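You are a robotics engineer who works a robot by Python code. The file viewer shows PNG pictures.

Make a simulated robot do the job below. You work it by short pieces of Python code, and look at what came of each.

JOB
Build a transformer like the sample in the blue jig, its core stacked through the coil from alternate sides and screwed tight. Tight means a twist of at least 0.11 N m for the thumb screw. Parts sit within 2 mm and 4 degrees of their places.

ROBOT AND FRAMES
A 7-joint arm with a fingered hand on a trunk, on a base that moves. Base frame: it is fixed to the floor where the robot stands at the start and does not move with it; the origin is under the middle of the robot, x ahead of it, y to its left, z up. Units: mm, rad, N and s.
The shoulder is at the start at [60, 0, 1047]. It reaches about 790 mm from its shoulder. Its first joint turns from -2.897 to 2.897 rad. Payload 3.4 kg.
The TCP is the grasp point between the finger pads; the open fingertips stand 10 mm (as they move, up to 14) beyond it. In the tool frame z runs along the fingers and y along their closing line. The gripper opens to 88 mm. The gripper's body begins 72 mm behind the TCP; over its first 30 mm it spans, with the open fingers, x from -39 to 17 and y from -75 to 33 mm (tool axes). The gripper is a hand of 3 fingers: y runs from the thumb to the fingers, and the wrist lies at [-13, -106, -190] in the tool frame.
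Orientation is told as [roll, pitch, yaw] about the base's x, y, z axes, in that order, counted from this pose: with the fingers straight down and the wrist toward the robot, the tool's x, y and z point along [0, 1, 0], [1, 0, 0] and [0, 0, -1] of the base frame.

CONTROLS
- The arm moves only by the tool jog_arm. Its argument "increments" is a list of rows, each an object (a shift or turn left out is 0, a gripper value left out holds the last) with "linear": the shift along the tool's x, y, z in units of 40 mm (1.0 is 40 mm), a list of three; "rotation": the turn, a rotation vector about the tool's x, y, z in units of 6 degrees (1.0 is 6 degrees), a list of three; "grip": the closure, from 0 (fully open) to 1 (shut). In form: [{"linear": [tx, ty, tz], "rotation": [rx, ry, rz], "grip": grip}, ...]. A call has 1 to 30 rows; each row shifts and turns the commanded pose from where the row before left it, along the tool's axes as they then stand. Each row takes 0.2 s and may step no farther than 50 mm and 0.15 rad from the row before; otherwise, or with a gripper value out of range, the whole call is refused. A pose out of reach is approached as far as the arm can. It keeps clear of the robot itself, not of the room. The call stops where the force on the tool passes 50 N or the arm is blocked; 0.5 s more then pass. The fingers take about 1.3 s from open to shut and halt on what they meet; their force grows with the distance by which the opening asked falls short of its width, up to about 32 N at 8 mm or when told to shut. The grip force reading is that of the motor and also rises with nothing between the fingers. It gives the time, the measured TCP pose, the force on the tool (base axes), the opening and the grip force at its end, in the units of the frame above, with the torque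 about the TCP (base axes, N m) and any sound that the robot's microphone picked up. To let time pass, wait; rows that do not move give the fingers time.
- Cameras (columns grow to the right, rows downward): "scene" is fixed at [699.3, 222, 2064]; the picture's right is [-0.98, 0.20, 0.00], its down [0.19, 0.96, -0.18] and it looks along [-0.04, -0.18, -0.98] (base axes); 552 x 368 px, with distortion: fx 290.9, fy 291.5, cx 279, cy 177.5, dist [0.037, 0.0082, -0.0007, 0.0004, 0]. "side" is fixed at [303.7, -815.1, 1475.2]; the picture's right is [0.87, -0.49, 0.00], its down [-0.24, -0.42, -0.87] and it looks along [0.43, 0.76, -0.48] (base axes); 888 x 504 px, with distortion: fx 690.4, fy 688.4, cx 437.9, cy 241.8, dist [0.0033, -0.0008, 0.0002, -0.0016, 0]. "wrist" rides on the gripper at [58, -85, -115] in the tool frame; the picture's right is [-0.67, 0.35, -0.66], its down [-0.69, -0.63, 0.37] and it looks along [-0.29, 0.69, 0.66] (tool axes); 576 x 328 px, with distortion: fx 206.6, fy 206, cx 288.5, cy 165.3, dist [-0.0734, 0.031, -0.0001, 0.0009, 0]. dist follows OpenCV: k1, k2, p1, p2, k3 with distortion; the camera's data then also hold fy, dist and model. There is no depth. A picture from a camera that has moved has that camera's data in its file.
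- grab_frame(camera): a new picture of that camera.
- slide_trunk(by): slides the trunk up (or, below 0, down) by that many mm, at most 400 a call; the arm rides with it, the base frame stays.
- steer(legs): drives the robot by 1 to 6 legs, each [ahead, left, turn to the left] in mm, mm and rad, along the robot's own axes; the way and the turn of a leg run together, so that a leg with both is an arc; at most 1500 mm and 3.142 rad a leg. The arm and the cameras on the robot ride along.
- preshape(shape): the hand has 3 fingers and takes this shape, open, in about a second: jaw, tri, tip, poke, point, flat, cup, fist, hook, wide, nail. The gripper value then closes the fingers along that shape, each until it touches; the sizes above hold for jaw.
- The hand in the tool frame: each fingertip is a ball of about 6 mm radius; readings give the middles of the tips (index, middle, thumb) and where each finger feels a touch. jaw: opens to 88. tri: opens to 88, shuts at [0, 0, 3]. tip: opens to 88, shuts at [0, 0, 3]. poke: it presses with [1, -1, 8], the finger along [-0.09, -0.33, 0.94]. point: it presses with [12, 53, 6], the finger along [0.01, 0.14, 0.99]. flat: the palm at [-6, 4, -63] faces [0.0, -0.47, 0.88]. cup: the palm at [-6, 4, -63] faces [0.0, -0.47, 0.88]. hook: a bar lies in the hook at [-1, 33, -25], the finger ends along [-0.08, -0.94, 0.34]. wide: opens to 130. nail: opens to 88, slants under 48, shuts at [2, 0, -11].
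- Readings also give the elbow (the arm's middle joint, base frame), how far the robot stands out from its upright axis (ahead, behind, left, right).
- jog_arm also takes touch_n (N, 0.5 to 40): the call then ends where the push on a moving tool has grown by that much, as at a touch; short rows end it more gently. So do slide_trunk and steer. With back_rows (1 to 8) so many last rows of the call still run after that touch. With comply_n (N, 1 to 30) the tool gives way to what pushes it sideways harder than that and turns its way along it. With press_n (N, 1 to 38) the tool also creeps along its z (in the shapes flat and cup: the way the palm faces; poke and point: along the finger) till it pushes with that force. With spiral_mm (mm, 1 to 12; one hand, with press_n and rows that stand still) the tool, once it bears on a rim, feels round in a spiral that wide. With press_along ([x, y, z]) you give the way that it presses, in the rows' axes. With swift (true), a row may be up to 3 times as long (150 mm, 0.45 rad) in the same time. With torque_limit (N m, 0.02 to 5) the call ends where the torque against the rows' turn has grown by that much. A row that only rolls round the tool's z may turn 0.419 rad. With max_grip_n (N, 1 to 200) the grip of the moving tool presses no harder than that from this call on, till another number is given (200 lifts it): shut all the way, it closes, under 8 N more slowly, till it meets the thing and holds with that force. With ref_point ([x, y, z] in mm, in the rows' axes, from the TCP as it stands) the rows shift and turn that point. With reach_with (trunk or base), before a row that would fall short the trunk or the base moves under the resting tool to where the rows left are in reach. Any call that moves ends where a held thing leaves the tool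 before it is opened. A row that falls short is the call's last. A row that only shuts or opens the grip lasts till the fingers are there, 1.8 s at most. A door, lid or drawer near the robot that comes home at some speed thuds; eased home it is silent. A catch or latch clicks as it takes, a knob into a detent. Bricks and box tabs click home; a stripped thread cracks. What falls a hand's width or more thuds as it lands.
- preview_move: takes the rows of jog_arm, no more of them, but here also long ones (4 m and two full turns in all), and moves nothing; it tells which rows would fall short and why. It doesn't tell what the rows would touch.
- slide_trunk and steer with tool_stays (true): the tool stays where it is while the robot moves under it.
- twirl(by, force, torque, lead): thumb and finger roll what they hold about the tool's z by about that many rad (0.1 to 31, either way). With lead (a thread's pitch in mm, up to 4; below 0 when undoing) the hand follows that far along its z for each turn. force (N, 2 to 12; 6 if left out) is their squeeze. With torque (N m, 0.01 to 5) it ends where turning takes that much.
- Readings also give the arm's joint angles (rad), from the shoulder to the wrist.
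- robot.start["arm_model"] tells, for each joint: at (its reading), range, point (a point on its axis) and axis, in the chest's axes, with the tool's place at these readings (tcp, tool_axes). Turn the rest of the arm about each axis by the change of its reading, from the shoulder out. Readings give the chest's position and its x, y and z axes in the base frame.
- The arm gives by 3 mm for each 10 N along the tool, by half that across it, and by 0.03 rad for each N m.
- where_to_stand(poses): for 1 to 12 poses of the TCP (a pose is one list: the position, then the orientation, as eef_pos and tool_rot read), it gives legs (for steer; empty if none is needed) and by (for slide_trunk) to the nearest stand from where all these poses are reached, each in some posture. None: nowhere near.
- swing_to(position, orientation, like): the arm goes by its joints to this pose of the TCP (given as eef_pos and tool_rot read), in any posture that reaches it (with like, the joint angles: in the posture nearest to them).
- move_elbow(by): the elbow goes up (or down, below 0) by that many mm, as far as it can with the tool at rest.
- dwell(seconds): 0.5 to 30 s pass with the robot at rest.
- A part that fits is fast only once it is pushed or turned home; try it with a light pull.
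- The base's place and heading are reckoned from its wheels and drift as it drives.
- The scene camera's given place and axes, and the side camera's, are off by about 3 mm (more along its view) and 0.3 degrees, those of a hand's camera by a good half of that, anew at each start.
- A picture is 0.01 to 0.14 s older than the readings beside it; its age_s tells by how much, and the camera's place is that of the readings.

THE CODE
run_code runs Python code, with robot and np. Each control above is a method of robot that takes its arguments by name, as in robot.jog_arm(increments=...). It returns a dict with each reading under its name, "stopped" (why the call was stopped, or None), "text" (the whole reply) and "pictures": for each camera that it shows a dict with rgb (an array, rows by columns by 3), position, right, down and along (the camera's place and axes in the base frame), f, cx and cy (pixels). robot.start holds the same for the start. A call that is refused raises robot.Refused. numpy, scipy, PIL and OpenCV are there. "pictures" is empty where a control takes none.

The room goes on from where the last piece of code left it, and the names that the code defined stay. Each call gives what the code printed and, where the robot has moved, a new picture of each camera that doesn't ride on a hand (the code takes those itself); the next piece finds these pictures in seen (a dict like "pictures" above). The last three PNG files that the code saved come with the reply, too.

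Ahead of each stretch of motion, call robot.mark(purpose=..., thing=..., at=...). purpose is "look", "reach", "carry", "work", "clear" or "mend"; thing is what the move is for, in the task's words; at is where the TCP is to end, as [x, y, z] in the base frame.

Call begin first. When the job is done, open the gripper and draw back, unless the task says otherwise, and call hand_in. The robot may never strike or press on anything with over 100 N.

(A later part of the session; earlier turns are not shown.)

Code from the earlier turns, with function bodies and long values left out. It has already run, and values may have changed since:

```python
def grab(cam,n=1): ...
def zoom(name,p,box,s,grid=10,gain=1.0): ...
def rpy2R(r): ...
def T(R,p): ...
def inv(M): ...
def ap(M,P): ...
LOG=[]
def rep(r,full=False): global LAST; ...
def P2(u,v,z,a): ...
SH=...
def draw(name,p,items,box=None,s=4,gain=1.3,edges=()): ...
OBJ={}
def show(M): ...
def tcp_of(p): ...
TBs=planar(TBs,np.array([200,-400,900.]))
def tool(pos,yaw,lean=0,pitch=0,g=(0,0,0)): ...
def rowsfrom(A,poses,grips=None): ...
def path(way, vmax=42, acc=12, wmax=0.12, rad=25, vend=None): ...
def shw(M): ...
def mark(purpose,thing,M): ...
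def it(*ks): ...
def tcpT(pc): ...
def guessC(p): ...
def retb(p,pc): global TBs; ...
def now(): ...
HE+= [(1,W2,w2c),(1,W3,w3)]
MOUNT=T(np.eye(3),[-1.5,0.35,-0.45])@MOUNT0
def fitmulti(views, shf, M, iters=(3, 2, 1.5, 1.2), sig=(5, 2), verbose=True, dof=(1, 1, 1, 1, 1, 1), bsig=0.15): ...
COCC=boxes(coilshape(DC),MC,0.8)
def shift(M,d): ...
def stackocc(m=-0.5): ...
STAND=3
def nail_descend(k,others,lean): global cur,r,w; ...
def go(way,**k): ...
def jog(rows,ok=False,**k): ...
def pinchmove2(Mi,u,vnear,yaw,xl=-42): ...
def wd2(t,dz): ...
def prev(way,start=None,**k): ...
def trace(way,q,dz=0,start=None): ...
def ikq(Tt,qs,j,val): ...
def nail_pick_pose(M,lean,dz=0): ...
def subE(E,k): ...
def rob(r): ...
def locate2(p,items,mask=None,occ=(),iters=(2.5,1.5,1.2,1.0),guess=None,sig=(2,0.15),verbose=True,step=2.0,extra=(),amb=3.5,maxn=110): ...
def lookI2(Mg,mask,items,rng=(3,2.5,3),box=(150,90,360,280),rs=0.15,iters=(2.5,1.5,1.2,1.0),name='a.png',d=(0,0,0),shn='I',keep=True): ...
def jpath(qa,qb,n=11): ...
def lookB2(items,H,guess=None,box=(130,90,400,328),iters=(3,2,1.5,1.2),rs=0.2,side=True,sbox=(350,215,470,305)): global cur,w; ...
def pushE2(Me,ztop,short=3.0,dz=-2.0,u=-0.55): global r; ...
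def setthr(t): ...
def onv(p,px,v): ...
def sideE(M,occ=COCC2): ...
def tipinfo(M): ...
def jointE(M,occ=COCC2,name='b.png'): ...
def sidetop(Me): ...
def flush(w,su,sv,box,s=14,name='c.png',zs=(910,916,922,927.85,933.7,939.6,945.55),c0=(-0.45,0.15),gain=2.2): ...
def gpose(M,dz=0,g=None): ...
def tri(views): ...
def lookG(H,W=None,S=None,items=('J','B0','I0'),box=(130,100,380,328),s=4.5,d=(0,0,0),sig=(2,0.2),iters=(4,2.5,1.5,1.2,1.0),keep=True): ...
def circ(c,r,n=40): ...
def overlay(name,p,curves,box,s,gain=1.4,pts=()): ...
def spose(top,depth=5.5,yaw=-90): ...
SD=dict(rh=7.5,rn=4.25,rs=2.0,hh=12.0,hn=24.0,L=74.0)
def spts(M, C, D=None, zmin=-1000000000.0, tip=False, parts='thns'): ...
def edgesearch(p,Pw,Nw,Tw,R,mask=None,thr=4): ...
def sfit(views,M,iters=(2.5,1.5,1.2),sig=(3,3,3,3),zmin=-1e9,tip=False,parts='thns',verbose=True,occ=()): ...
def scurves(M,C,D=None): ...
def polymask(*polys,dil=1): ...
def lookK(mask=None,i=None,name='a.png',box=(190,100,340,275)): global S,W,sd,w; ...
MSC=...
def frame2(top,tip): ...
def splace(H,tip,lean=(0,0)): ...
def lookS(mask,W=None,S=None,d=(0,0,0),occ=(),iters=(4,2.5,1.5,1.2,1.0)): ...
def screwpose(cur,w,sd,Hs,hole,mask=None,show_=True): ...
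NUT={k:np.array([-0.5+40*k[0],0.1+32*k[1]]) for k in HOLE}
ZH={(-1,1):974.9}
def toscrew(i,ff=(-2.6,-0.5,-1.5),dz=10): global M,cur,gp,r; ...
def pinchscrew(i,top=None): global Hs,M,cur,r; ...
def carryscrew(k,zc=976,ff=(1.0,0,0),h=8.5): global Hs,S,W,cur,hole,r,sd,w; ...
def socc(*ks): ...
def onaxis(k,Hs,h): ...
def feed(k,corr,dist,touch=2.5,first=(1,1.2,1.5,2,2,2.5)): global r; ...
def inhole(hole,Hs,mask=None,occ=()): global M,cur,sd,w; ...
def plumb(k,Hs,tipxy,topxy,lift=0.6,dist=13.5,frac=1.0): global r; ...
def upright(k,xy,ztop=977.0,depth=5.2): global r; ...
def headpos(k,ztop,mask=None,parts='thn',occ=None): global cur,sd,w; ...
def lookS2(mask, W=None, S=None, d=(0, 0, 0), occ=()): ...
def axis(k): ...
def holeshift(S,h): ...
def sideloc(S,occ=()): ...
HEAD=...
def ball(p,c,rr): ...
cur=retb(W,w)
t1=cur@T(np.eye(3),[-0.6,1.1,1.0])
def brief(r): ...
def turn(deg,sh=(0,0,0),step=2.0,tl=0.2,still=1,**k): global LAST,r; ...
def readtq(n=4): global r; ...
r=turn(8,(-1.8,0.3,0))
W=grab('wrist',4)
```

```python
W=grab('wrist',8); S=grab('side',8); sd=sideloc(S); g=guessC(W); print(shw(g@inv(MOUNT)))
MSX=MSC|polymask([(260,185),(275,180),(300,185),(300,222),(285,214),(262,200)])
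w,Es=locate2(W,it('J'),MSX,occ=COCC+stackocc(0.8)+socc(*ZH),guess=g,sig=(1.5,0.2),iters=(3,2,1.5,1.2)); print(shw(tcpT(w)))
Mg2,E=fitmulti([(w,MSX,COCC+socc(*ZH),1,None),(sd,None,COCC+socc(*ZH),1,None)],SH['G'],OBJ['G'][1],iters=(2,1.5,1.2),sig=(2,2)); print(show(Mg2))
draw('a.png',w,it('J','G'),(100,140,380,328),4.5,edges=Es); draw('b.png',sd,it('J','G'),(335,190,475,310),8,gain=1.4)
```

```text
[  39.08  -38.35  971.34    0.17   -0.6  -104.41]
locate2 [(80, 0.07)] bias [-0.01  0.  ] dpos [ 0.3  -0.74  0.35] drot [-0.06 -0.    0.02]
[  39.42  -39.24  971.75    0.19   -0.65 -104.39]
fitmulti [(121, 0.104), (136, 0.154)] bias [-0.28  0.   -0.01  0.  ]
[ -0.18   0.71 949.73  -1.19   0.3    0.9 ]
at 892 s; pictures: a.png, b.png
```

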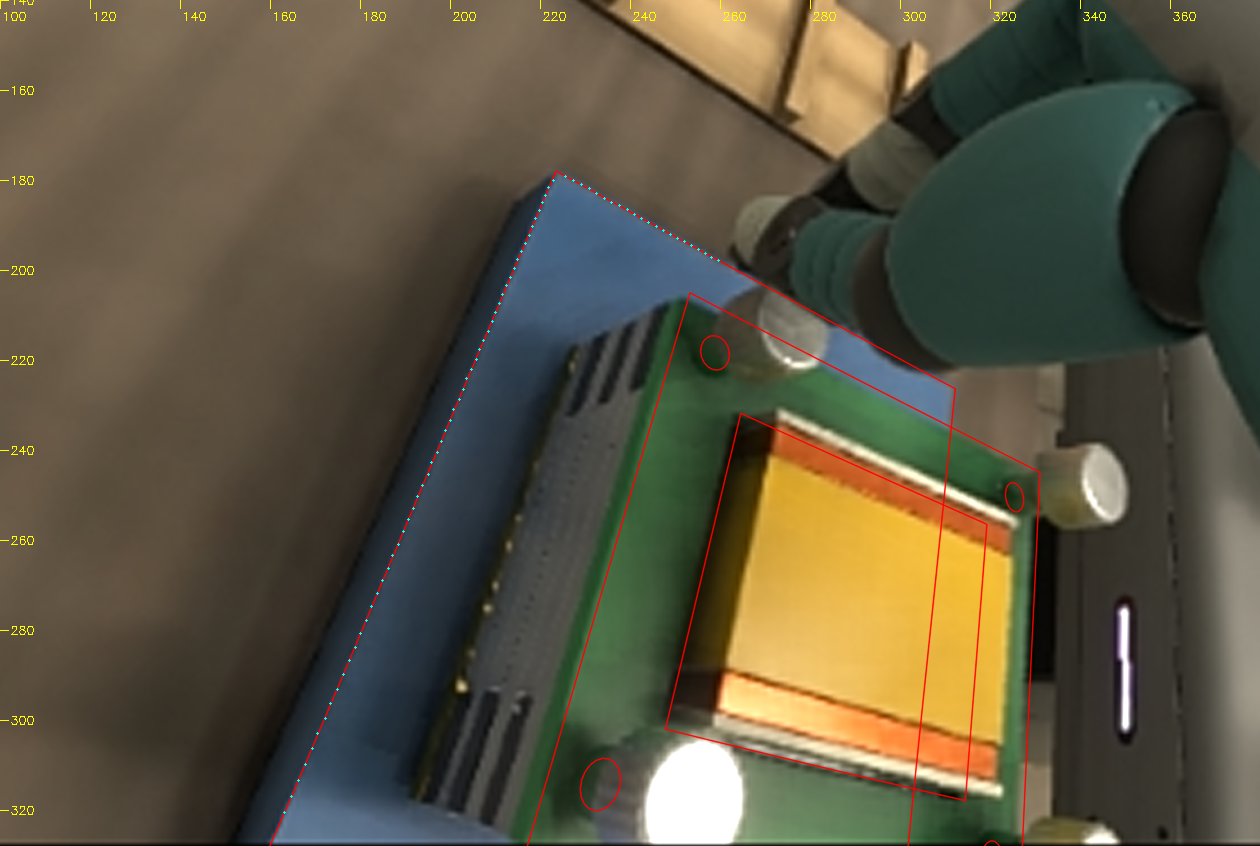

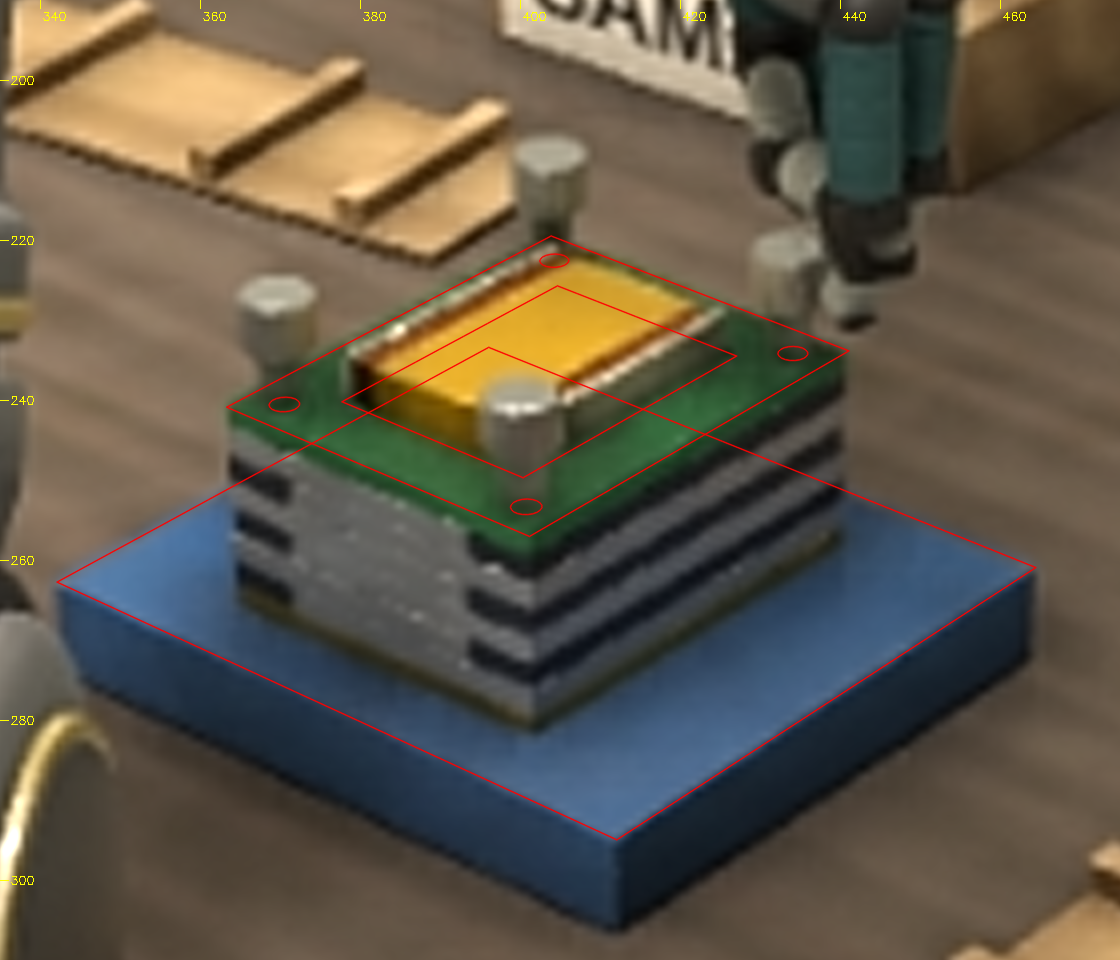

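```python
cur=retb(W,w); HE.append((STAND,W,w))
a1=cur@T(np.eye(3),[3.5,3,0]); a2=shift(a1,[0,0,24]); hv=tool([-40.2,32.4,996],-45)
mark('clear','thumb screw',a2)
ps=[cur@T(np.eye(3),[1.5,1.3,0]),a1]+path([a1,a2,hv],vmax=25,acc=5,rad=6,wmax=0.13)
rows=rowsfrom(cur,ps,[0.5 if P_[2,3]>988 else None for P_ in ps])
print(len(rows),robot.preview_move(increments=rows)['text'])
r=jog(rows,ok=True); print(shw(now()))
```

```text
16 every row is in reach
fingertips at the last pose, as now bent (base frame): [[682.0, 71.0, 991.0], [667.0, 69.0, 1034.0], [681.0, 79.0, 995.0]]
t 896.1 pos [672.8, 75.8, 995.0] rot [0.0, 0.001, -0.405] F [0.0, 0.2, -0.4] M [0.03, 0.01, -0.01] w 43.6 gf 0.1 stop None
   joints allow a turn about the tool's z of [2.094, -4.363]
[-41.2   33.34 995.56   0.04   0.21 -44.83]
at 896 s; pictures: scene, side
```

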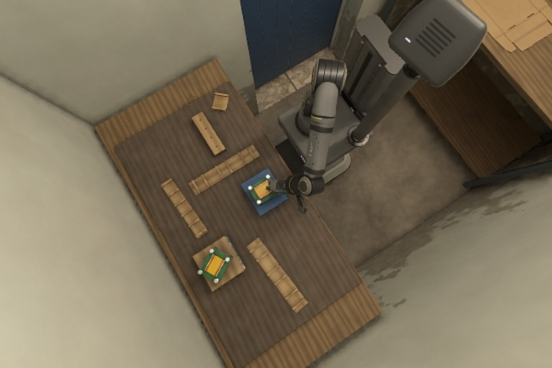

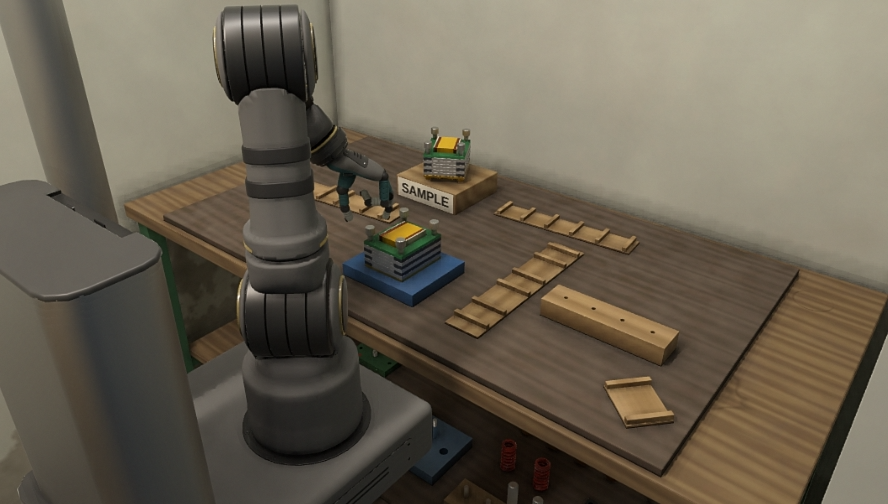

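```python
print(NUT,ZH,HEAD,SD)
print(show(now())); print({k:v for k,v in LAST.items() if k not in('pictures','text')})
w=grab('wrist',3); sd=grab('side',3)
from PIL import Image
Image.fromarray(w['rgb']).resize((1152,656),Image.BICUBIC).save('a.png')
Image.fromarray(sd['rgb']).save('b.png')
```

```text
{(1, 1): array([39.5, 32.1]), (1, -1): array([ 39.5, -31.9]), (-1, 1): array([-40.5,  32.1]), (-1, -1): array([-40.5, -31.9])} {(-1, 1): 974.9, (1, 1): np.float64(975.6085390679597), (-1, -1): np.float64(974.6485400984714), (1, -1): 973.9} {(1, -1): array([ 39.65, -31.7 ]), (-1, -1): array([-40.3, -31.6]), (-1, 1): array([-40.2 ,  32.45]), (1, 1): array([39.9, 32.4])} {'rh': 7.55, 'rn': 4.35, 'rs': 2.25, 'hh': 11.0, 'hn': 23.0, 'L': 71.5}
[ -41.2    33.34  995.56 -179.79   -0.04   45.17]
{'stopped': None, 'time_s': 896.1, 'eef_pos': [672.8, 75.8, 995.0], 'tool_rot': [0.0, 0.001, -0.405], 'ft_force': [0.0, 0.2, -0.4], 'wrist_torque': [0.03, 0.01, -0.01], 'gripper_width': 43.6, 'finger_force': 0.1, 'shape': 'tip', 'fingertips': [[-0.5, 27.8, 4.4], [-6.0, -2.5, -39.4], [0.2, -28.7, 2.4]], 'joint angles': [-0.726, 0.012, 0.14, 2.098, -0.703, 1.192, 1.97], 'elbow': [481.9, -162.3, 1315.0], "joints allow a turn about the tool's z of": [2.094, -4.363], 'trunk travel left (down, up)': [-528.0, 62.0], 'robot x, y, heading': [412.8, -219.2, 0.378], 'stands out': [391.0, 270.0, 312.0, 281.0], 'chest position': [410.9, -220.5, 1056.3], 'chest axes': [[0.93, 0.3677, 0.0003], [-0.3677, 0.93, -0.0004], [-0.0005, 0.0003, 1.0]]}
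at 896 s; pictures: a.png, b.png
```

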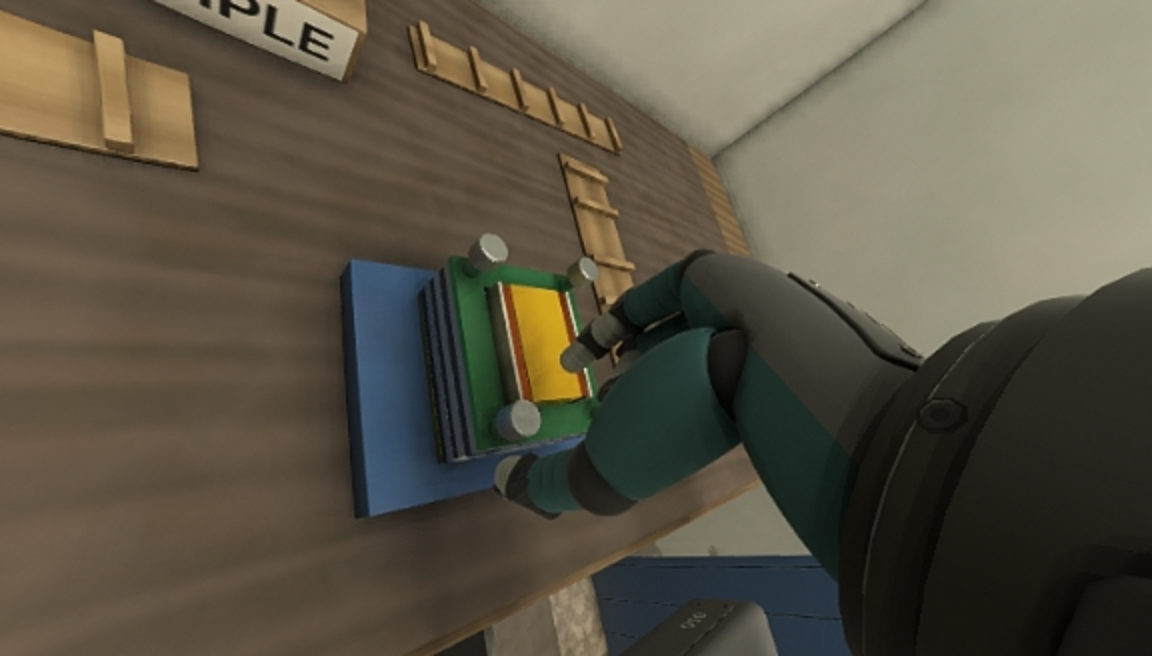

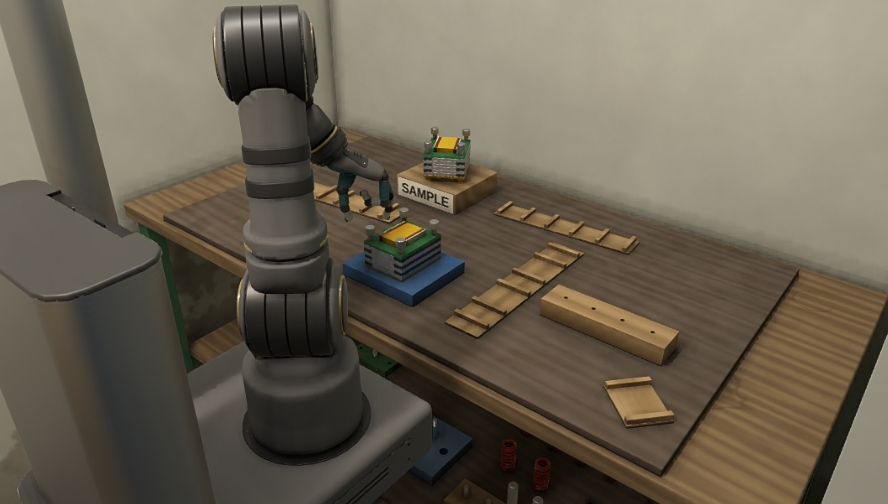

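```python
k=(-1,1); cur=now()
mark('reach','thumb screw',P2(*HEAD[k],973.6,0))
r=robot.preshape(shape='tri'); rep(r); print(r['fingertips']); print(show(now()))
w=grab('wrist',5); zoom('a.png',w,(180,90,400,310),5,gain=1.4)
```

```text
t 897.0 pos [672.9, 75.8, 995.0] rot [0.002, 0.001, -0.406] F [0.1, -0.2, 0.1] M [0.03, -0.02, -0.02] w 79.5 gf 0.0 stop None
[[6.8, 47.9, 3.0], [-7.8, 45.4, 3.9], [0.2, -48.3, 1.0]]
[ -41.01   33.28  995.58 -179.79   -0.03   45.1 ]
at 898 s; pictures: scene, side, a.png
```

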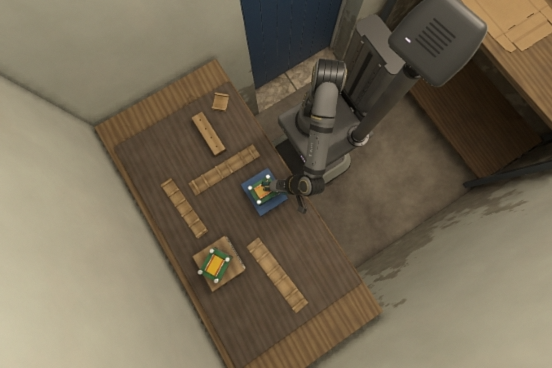

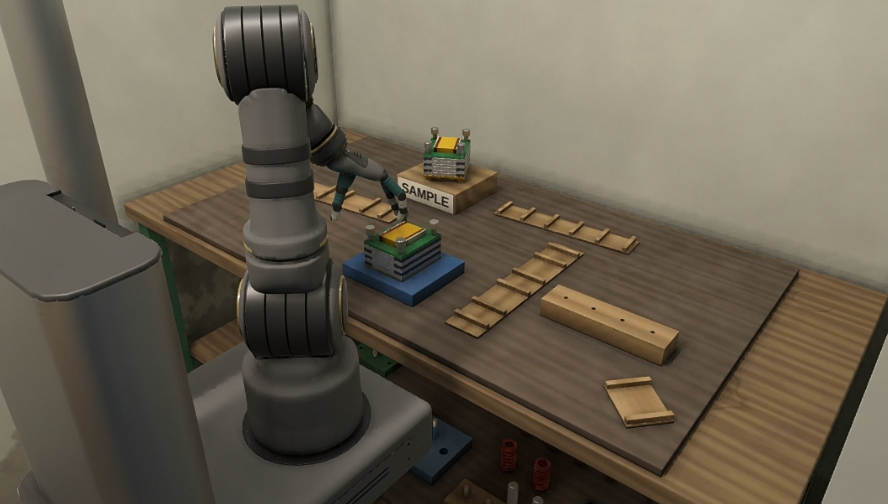

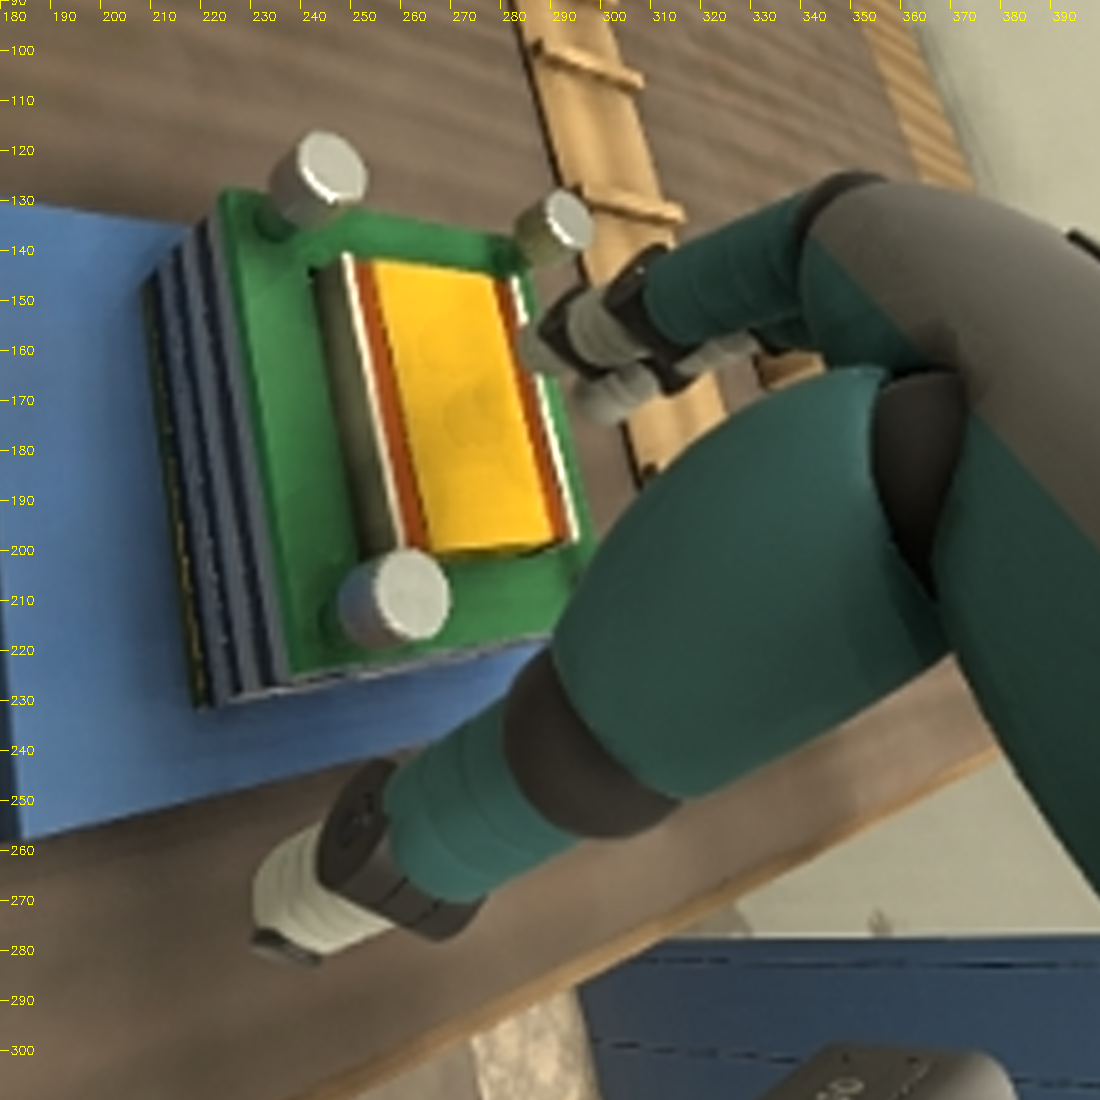

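```python
MT88=polymask([(282,154),(300,138),(345,120),(576,120),(576,328),(230,328),(226,262),(250,238),(275,225),(290,200),(300,180),(290,172)],dil=1)
cur=now()
W=grab('wrist',10); S=grab('side',10)
cur,w,sd,Es=lookS(MT88,W,S,occ=socc(*ZH))
for kk in ZH:
    try:
        M,E2=sfit([(w,MT88,1),(sd,None,0.8)],P2(*HEAD[kk],ZH[kk],0),parts='th',iters=(2.5,1.5,1.2),sig=(1,1,2,0.5),zmin=952,occ=COCC); print(kk,'head',show(M),'in tool',ap(inv(cur),M[:3,3]))
        if kk==k: Mk=M; Ek=E2
    except Exception as e: print(kk,e)
overlay('a.png',w,scurves(Mk,w['position']),(225,175,305,245),13,pts=Ek[0]['m'])
print(show(cur),show(now()))
```

```text
locate2 [(114, 0.12), (83, 0.36)] bias [0. 0.] dpos [-0.05  0.47  1.34] drot [ 0.15  0.01 -0.04]
tcp [-41.16  34.05 996.65   0.13   0.32 -44.95]
 sfit {'h': (13, -0.18), 't': (19, -0.15)} sfit {'h': (12, -0.1), 't': (19, -0.22)} sd [0.08 0.16 0.22 0.5  0.59]
(-1, 1) head [-40.35  32.5  975.48   0.07  -0.31  -0.  ] in tool [-0.57  1.79 21.16]
 sfit {'h': (12, 0.06), 't': (19, -0.14)} sfit {'h': (10, -0.23), 't': (19, 0.06)} sd [0.16 0.16 0.24 0.49 0.49]
(1, 1) head [ 39.65  32.03 975.25   0.08  -0.07  -0.  ] in tool [55.61 58.74 21.2 ]
 sfit {} sfit {'h': (12, 0.32), 't': (19, 0.24)} sd [0.74 0.68 0.61 0.49 0.49]
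(-1, -1) head [-40.53 -31.43 974.38   0.01  -0.03  -0.  ] in tool [-45.95  46.83  21.89]
 sfit {'h': (7, -0.03), 't': (15, -0.19)} sfit {'h': (7, 0.03), 't': (19, -0.13)} sd [0.21 0.19 0.23 0.52 0.52]
(1, -1) head [ 39.52 -31.42 974.39   0.14  -0.15  -0.  ] in tool [ 10.61 103.47  21.69]
[ -41.16   34.05  996.65 -179.68   -0.13   45.05] [ -41.2    33.95  996.65 -179.79   -0.04   45.05]
at 903 s; pictures: a.png
```

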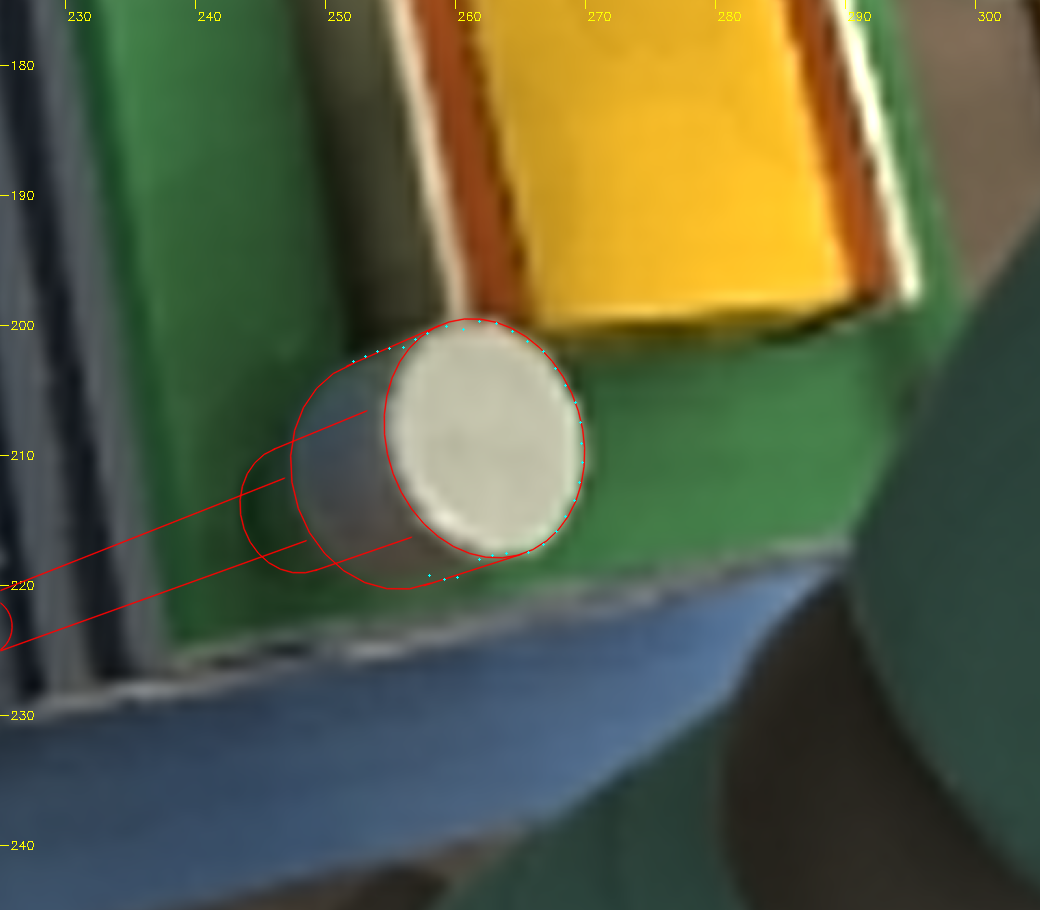

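```python
HEAD[k]=np.array([-40.35,32.5]); ZH[k]=975.4
GT=np.array([-0.4,0.7,0])
G=tool([*HEAD[k],973.1],-45,0,0,GT)
mark('reach','thumb screw',G)
ps=path([cur,G],vmax=6,acc=2.5); n=len(ps); print(n)
r=jog(rowsfrom(cur,ps,[0.68]*n)+[{}],touch_n=4)
print(r['fingertips']); print(show(now()))
w0=grab('wrist',5); zoom('a.png',w0,(200,120,360,280),7,gain=1.4)
```

```text
6
t 905.5 pos [673.3, 74.7, 971.6] rot [0.001, -0.009, -0.405] F [0.5, -0.1, 0.5] M [0.0, 0.0, 0.02] w 28.4 gf 0.1 stop None
   joints allow a turn about the tool's z of [2.269, -1.222]
[[6.6, 19.8, 3.1], [-7.4, 19.6, 3.2], [-0.1, -20.2, 1.3]]
[-40.66  31.81 973.12 179.68  -0.05  45.06]
at 905 s; pictures: scene, side, a.png
```

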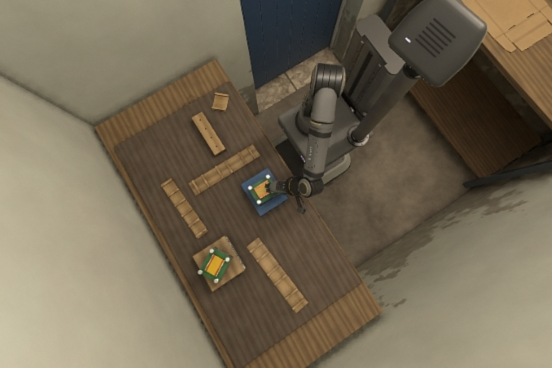

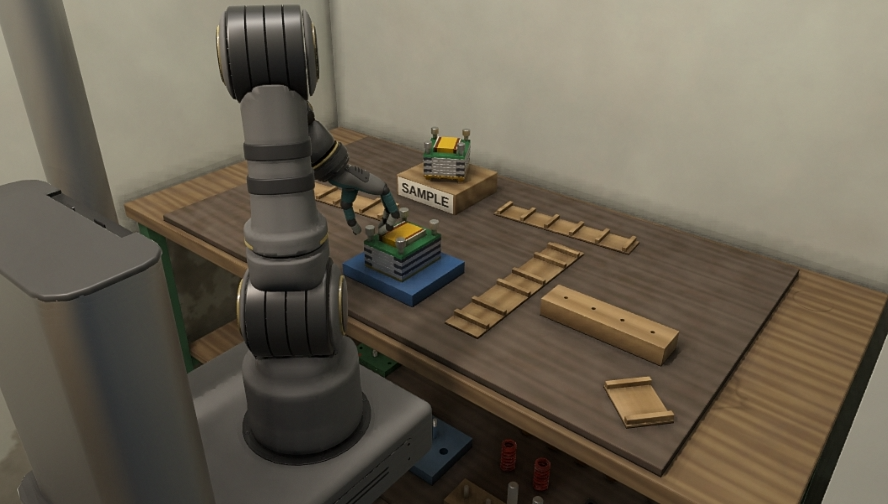

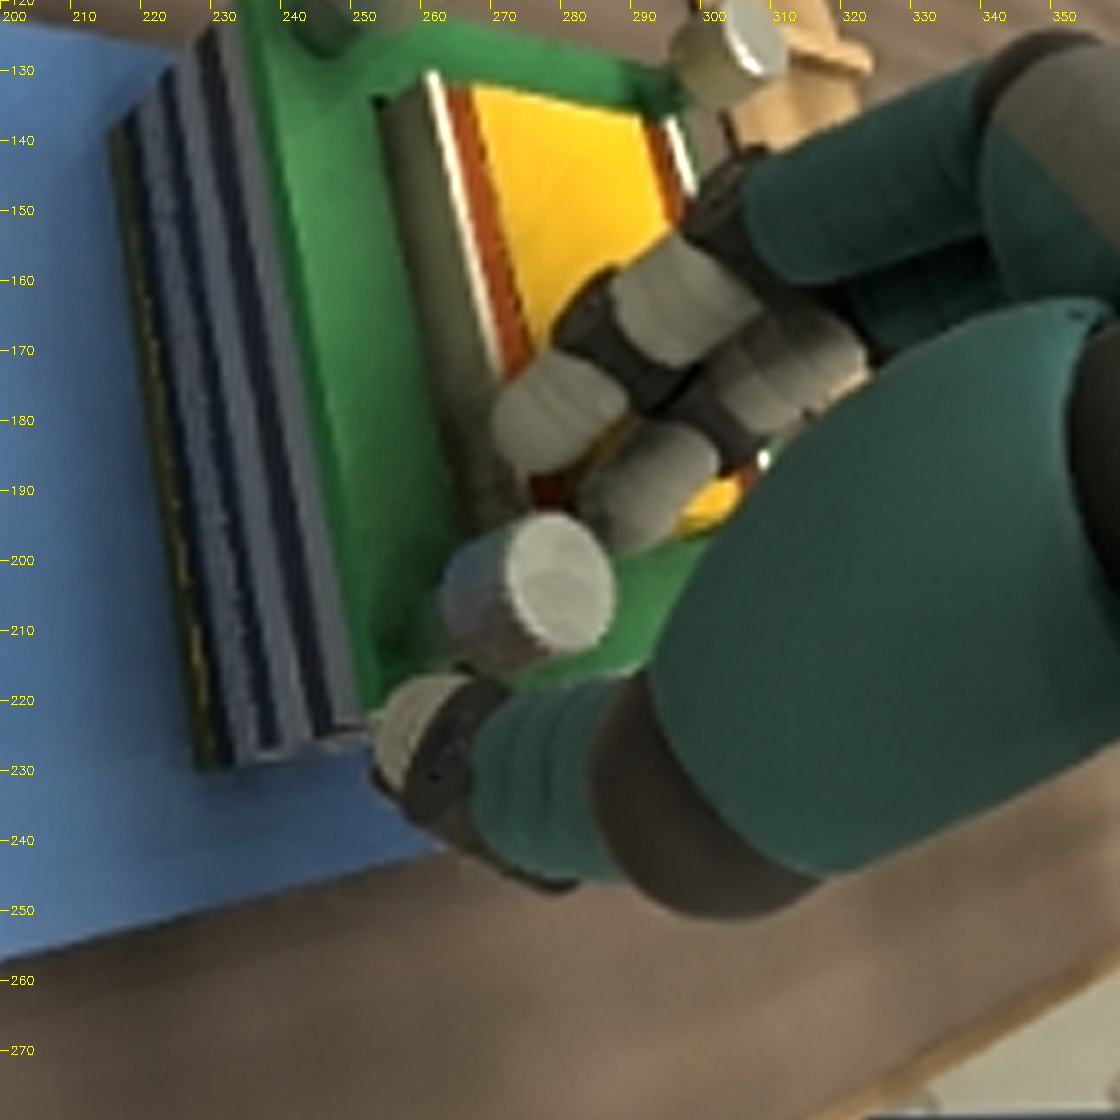

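```python
MT28=polymask([(269,180),(276,170),(284,158),(296,152),(302,141),(345,122),(576,122),(576,328),(300,255),(275,248),(252,232),(254,220),(262,215),(290,215),(296,199),(286,198),(282,188),(274,188)],dil=1)
M=headpos(k,975.3,MT28,parts='th')
# drift: vision minus reading, by yaw
for st,W_,w_ in HE[-45:]:
    if st!=STAND: continue
    a=inv(TBs)@tcp_of(W_); b=tcpT(w_)
    print(shw(b),'d',(b[:3,3]-a[:3,3]).round(2))
```

```text
locate2 [(119, 0.12), (57, 0.32)] bias [0.02 0.  ] dpos [0.73 1.06 0.22] drot [0.15 0.02 0.01]
tcp [-39.94  33.18 973.07   0.14  -0.2  -44.93]
 sfit {'h': (7, 0.12), 't': (15, 0.06)} sfit {'h': (12, 0.18), 't': (19, -0.23)} sd [0.09 0.16 0.2  0.49 0.48]
head [-40.29  32.57 975.26   0.02  -0.09   0.  ] in tool [-0.67  0.18 -2.19]
[  2.98   0.39 975.31  -3.83   0.46 -90.16] d [-0.11 -0.79 -1.76]
[  1.47   0.47 968.35  -4.64   0.42 -90.2 ] d [-0.8  -0.2  -1.97]
[  0.82   0.03 967.52  -3.85   0.67 -90.2 ] d [-1.23  0.3  -1.18]
[  0.52  -0.58 955.38  -3.81   0.78 -90.15] d [-1.26 -0.65 -1.3 ]
[  0.66  -0.5  950.93  -3.84   0.74 -90.18] d [-1.27  0.48 -0.68]
[  0.37   0.18 949.71  -3.75   0.82 -90.2 ] d [-1.56 -0.96 -0.19]
[  66.95 -262.48  977.77   -0.02    0.17  -89.8 ] d [-0.63  0.24  0.16]
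[  64.68 -262.3   955.74   -0.08    0.02  -90.29] d [-0.3   0.56 -1.08]
[  64.51 -262.2   998.19    0.07    0.08  -90.27] d [-0.63  0.49  0.37]
[ -42.63   30.99 1022.58    0.19   -1.42  -90.03] d [-2.25 -1.73 -1.22]
[ -39.88   31.6  1019.46   -1.53   -1.42  -89.93] d [-0.89 -0.79 -0.06]
[ -39.08   30.95 1007.68   -1.54   -1.41  -89.98] d [-1.47  0.24 -2.62]
[-40.92  30.67 984.24  -1.49  -1.46 -89.94] d [-0.72 -0.74 -0.84]
[-38.91  31.02 973.17  -2.92  -1.84 -89.9 ] d [-1.15 -0.21 -1.37]
[-41.19  32.23 974.19  -0.3   -0.02 -89.88] d [-0.09 -0.8  -0.43]
[-40.77  32.02 973.15  -0.27   0.01 -89.87] d [-0.56  0.2  -1.1 ]
[  62.54 -308.32  965.57   -0.33    0.04  -90.11] d [-0.98  0.18  0.22]
[  64.64 -307.68  956.51    0.39    0.18  -90.07] d [-0.18 -0.54  0.4 ]
[  38.56   33.02 1024.81   -0.31   -0.83  -89.98] d [-1.7  -0.84 -1.7 ]
[  38.55   29.95 1021.06    0.09   -1.14  -89.93] d [-1.83  0.13 -1.43]
[ 38.81  30.51 985.27   0.15  -1.11 -89.93] d [-0.87 -0.81 -0.41]
[ 40.    31.56 974.77  -0.88  -2.71 -89.91] d [-0.91 -0.34  0.09]
[ 39.3   32.32 973.67  -0.1   -0.06 -89.89] d [-0.91 -1.23  0.13]
[ 39.48  32.08 972.58  -0.07  -0.06 -89.87] d [-1.17  1.28 -0.68]
[  65.27 -352.15  966.72   -0.13    0.11  -89.98] d [-0.48  1.15  0.11]
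[  64.35 -351.84  955.92   -0.11    0.09  -89.95] d [ 0.22  0.48 -0.45]
[ -41.31  -33.87 1025.58    0.14   -0.58  -89.77] d [-1.12 -0.14 -0.38]
[ -40.45  -33.7  1020.78   -1.41   -0.94  -90.28] d [-0.95  0.03 -1.16]
[ -41.13  -33.77 1006.6    -1.37   -0.94  -90.25] d [-0.73 -0.81 -1.91]
[ -41.64  -33.64 1002.22   -1.35   -0.94  -90.21] d [-1.49 -0.84 -1.66]
[-39.95 -33.65 973.67  -2.33  -1.72 -90.3 ] d [-1.4  -0.02 -0.3 ]
[-40.35 -32.34 974.7   -0.44  -0.15 -89.78] d [-1.09 -0.27 -0.69]
[-40.61 -32.46 972.58  -0.5   -0.13 -89.78] d [-1.08 -0.71  0.4 ]
[  64.39 -397.31  967.85    0.07    0.22  -90.4 ] d [-0.86  0.1  -0.19]
[  64.42 -397.17  956.18   -0.13   -0.32  -89.92] d [ 0.36 -0.04 -0.31]
[  38.63  -32.8  1027.93   -0.15   -0.13  -89.84] d [ 0.05  0.36 -0.23]
[  38.39  -33.87 1019.97   -0.25   -0.2   -89.87] d [-0.65 -0.02 -0.01]
[ 38.7  -31.9  973.49  -0.14  -0.14 -89.94] d [-0.49  1.    0.2 ]
[  38.93  -33.14  971.04    0.55    0.3  -130.62] d [-1.33 -1.3   0.5 ]
[ 40.43 -31.89 972.72  -0.37  -0.15 -75.06] d [-0.12 -1.14 -0.28]
[ 35.92 -36.25 970.23   0.09   0.47 -73.02] d [-1.24 -0.74 -1.9 ]
[ 40.38 -30.3  973.     0.07  -0.37 -72.1 ] d [-0.88 -1.2  -1.43]
[  39.42  -39.24  971.75    0.19   -0.65 -104.39] d [-0.53 -2.08 -1.02]
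[-41.16  34.05 996.65   0.13   0.32 -44.95] d [-0.72 -1.37  0.05]
[-39.94  33.18 973.07   0.14  -0.2  -44.93] d [-0.  0.  0.]
at 905 s; pictures: a.png, b.png
```

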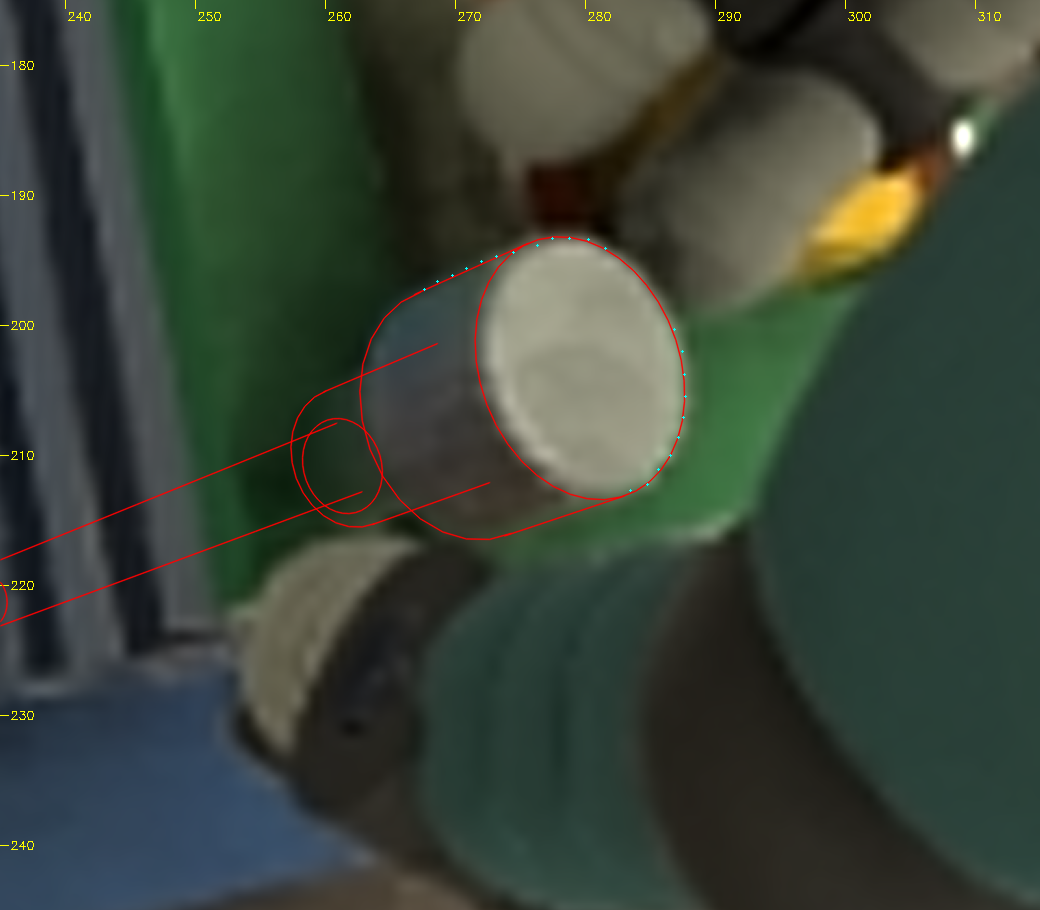

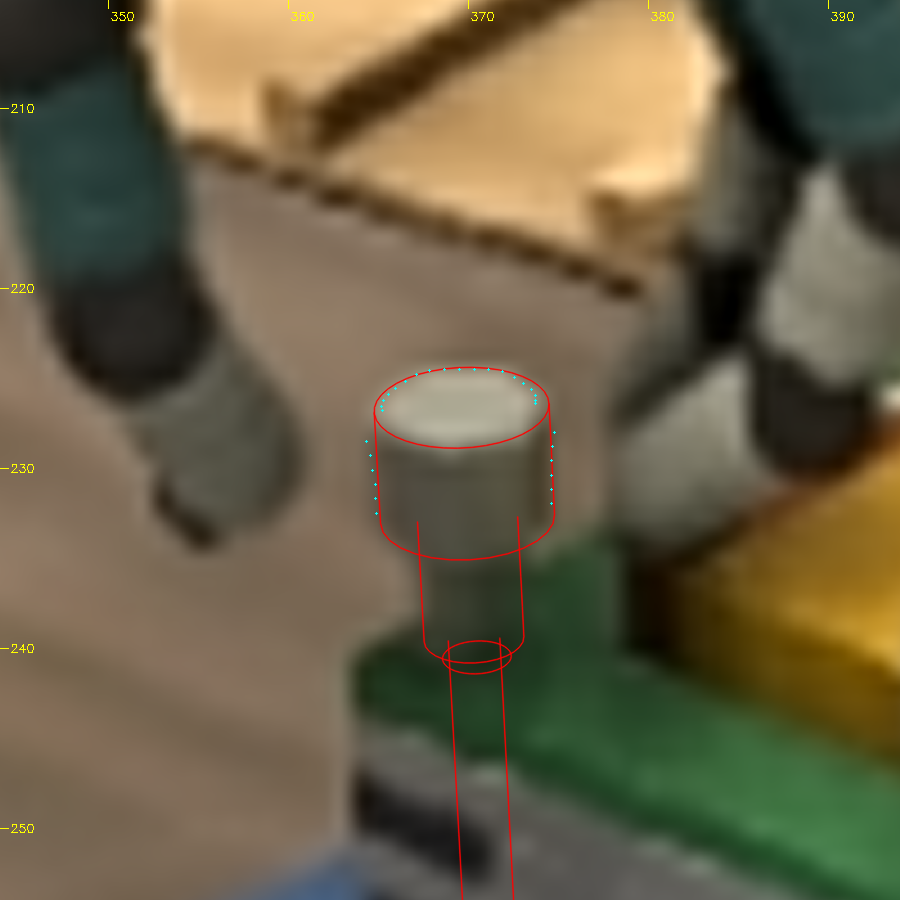

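```python
mark('work','thumb screw',cur)
r=jog([{'grip':1.0},{},{}],max_grip_n=20); brief(r); print(r['fingertips'])
w0=grab('wrist',5); zoom('a.png',w0,(220,140,340,260),8,gain=1.4)
```

```text
t 907.5 pos [674.0, 75.5, 972.1] rot [0.001, -0.009, -0.405] F [-1.6, 1.0, -0.6] M [-0.02, 0.04, 0.01] w 5.8 gf 20.3 stop None
   mean force [-0.48, 0.53, -0.03]
   touch [[3.9, 5.9, 3.0], [-6.3, 7.1, 3.3], [0.2, -4.8, 3.5]]
   joints allow a turn about the tool's z of [2.269, -1.222]
t 907.5 yaw -23.2 pos [674.0, 75.5, 972.1] Ftool [ 0.3 -1.9  0.6] M [-0.02, 0.04, 0.01] gf 20.3 tips [7.7, 8.4, 3.4] [2.0, -8.6, 2.1] touch [[3.9, 5.9, 3.0], [-6.3, 7.1, 3.3], [0.2, -4.8, 3.5]] None None
[[7.7, 8.4, 3.4], [-8.0, 9.6, 3.2], [2.0, -8.6, 2.1]]
at 907 s; pictures: scene, side, a.png
```

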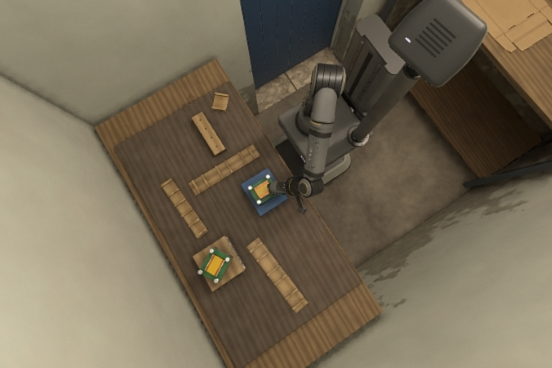

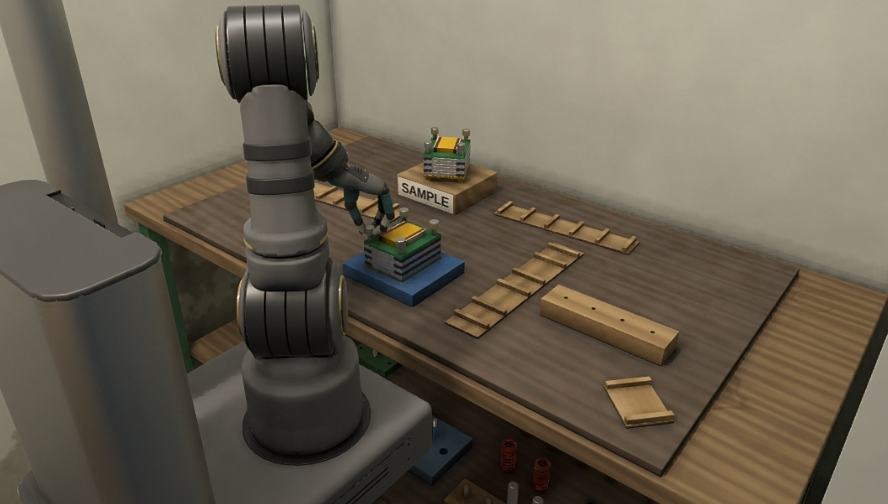

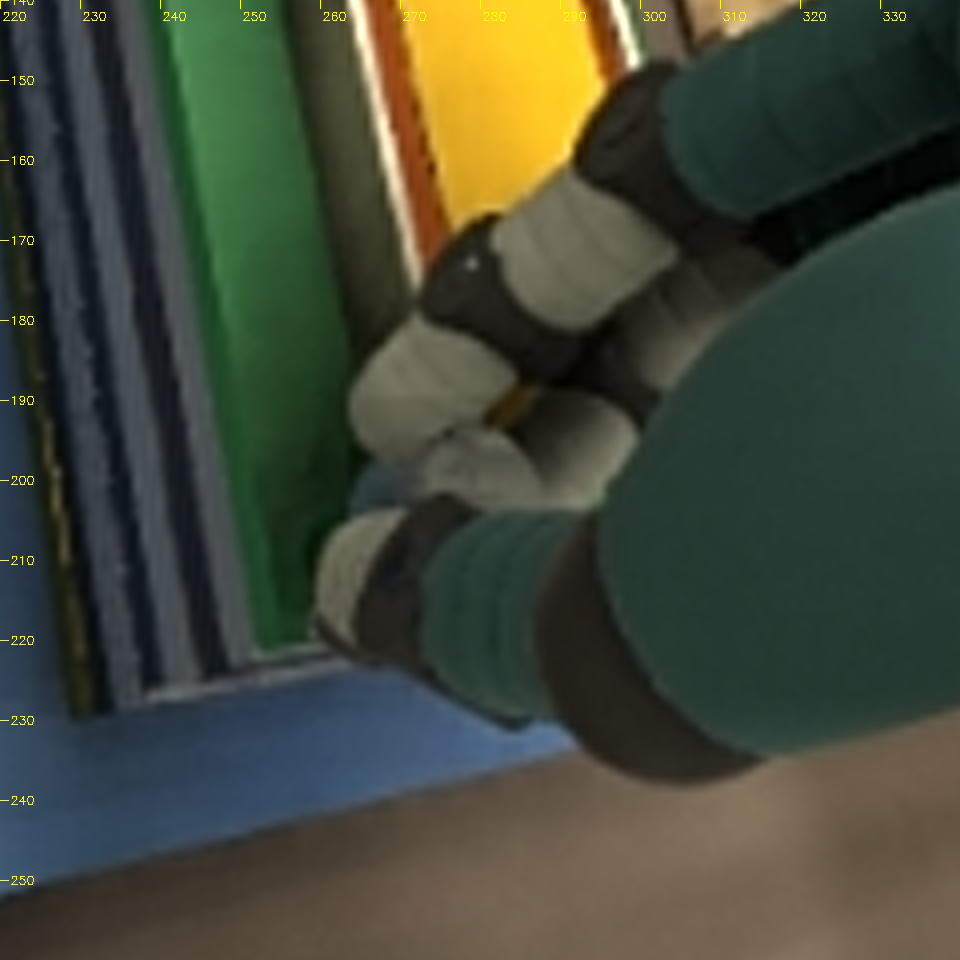

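```python
r=turn(60,step=4,tl=0.14,still=1,touch_n=7,ref_point=[-1.0,1.0,0]); print(r['fingertips']); print(r['text'][:900]); print(show(now()))
w0=grab('wrist',5); zoom('a.png',w0,(220,140,340,260),8,gain=1.4)
```

```text
t 911.3 yaw -83.3 pos [676.2, 73.9, 970.6] Ftool [ 1.6 -1.7  0.2] M [0.04, 0.02, 0.0] gf 19.8 tips [6.5, 8.2, 2.7] [1.0, -9.1, 1.1] touch [[4.6, 4.7, 3.2], [-5.2, 8.0, 4.4], [-0.5, -5.5, 2.0]] None None
[[6.5, 8.2, 2.7], [-6.8, 11.0, 2.4], [1.0, -9.1, 1.1]]
time_s: 911.3
eef_pos: [676.2, 73.9, 970.6]
tool_rot: [0.004, -0.009, -1.454]
ft_force: [1.4, 1.9, -0.2]
wrist_torque: [0.04, 0.02, 0.0]
gripper_width: 5.8
finger_force: 19.8
shape: tri
fingertips: [[6.5, 8.2, 2.7], [-6.8, 11.0, 2.4], [1.0, -9.1, 1.1]]
touch: [[4.6, 4.7, 3.2], [-5.2, 8.0, 4.4], [-0.5, -5.5, 2.0]]
joint angles: [-0.703, 0.4, 0.049, 1.682, -0.351, 1.634, 2.669]
elbow: [527.4, -83.0, 1282.6]
joints allow a turn about the tool's z of: [1.222, -2.269]
trunk travel left (down, up): [-528.0, 62.0]
robot x, y, heading: [412.8, -219.2, 0.378]
stands out: [458.0, 270.0, 346.0, 281.0]
chest position: [411.2, -220.2, 1056.2]
chest axes: [[0.9299, 0.3677, 0.0], [-0.3677, 0.9299, -0.0006], [-0.0002, 0.0006, 1.0]]
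[-38.35  34.54 973.56 179.67  -0.28 -15.02]
at 911 s; pictures: scene, side, a.png
```

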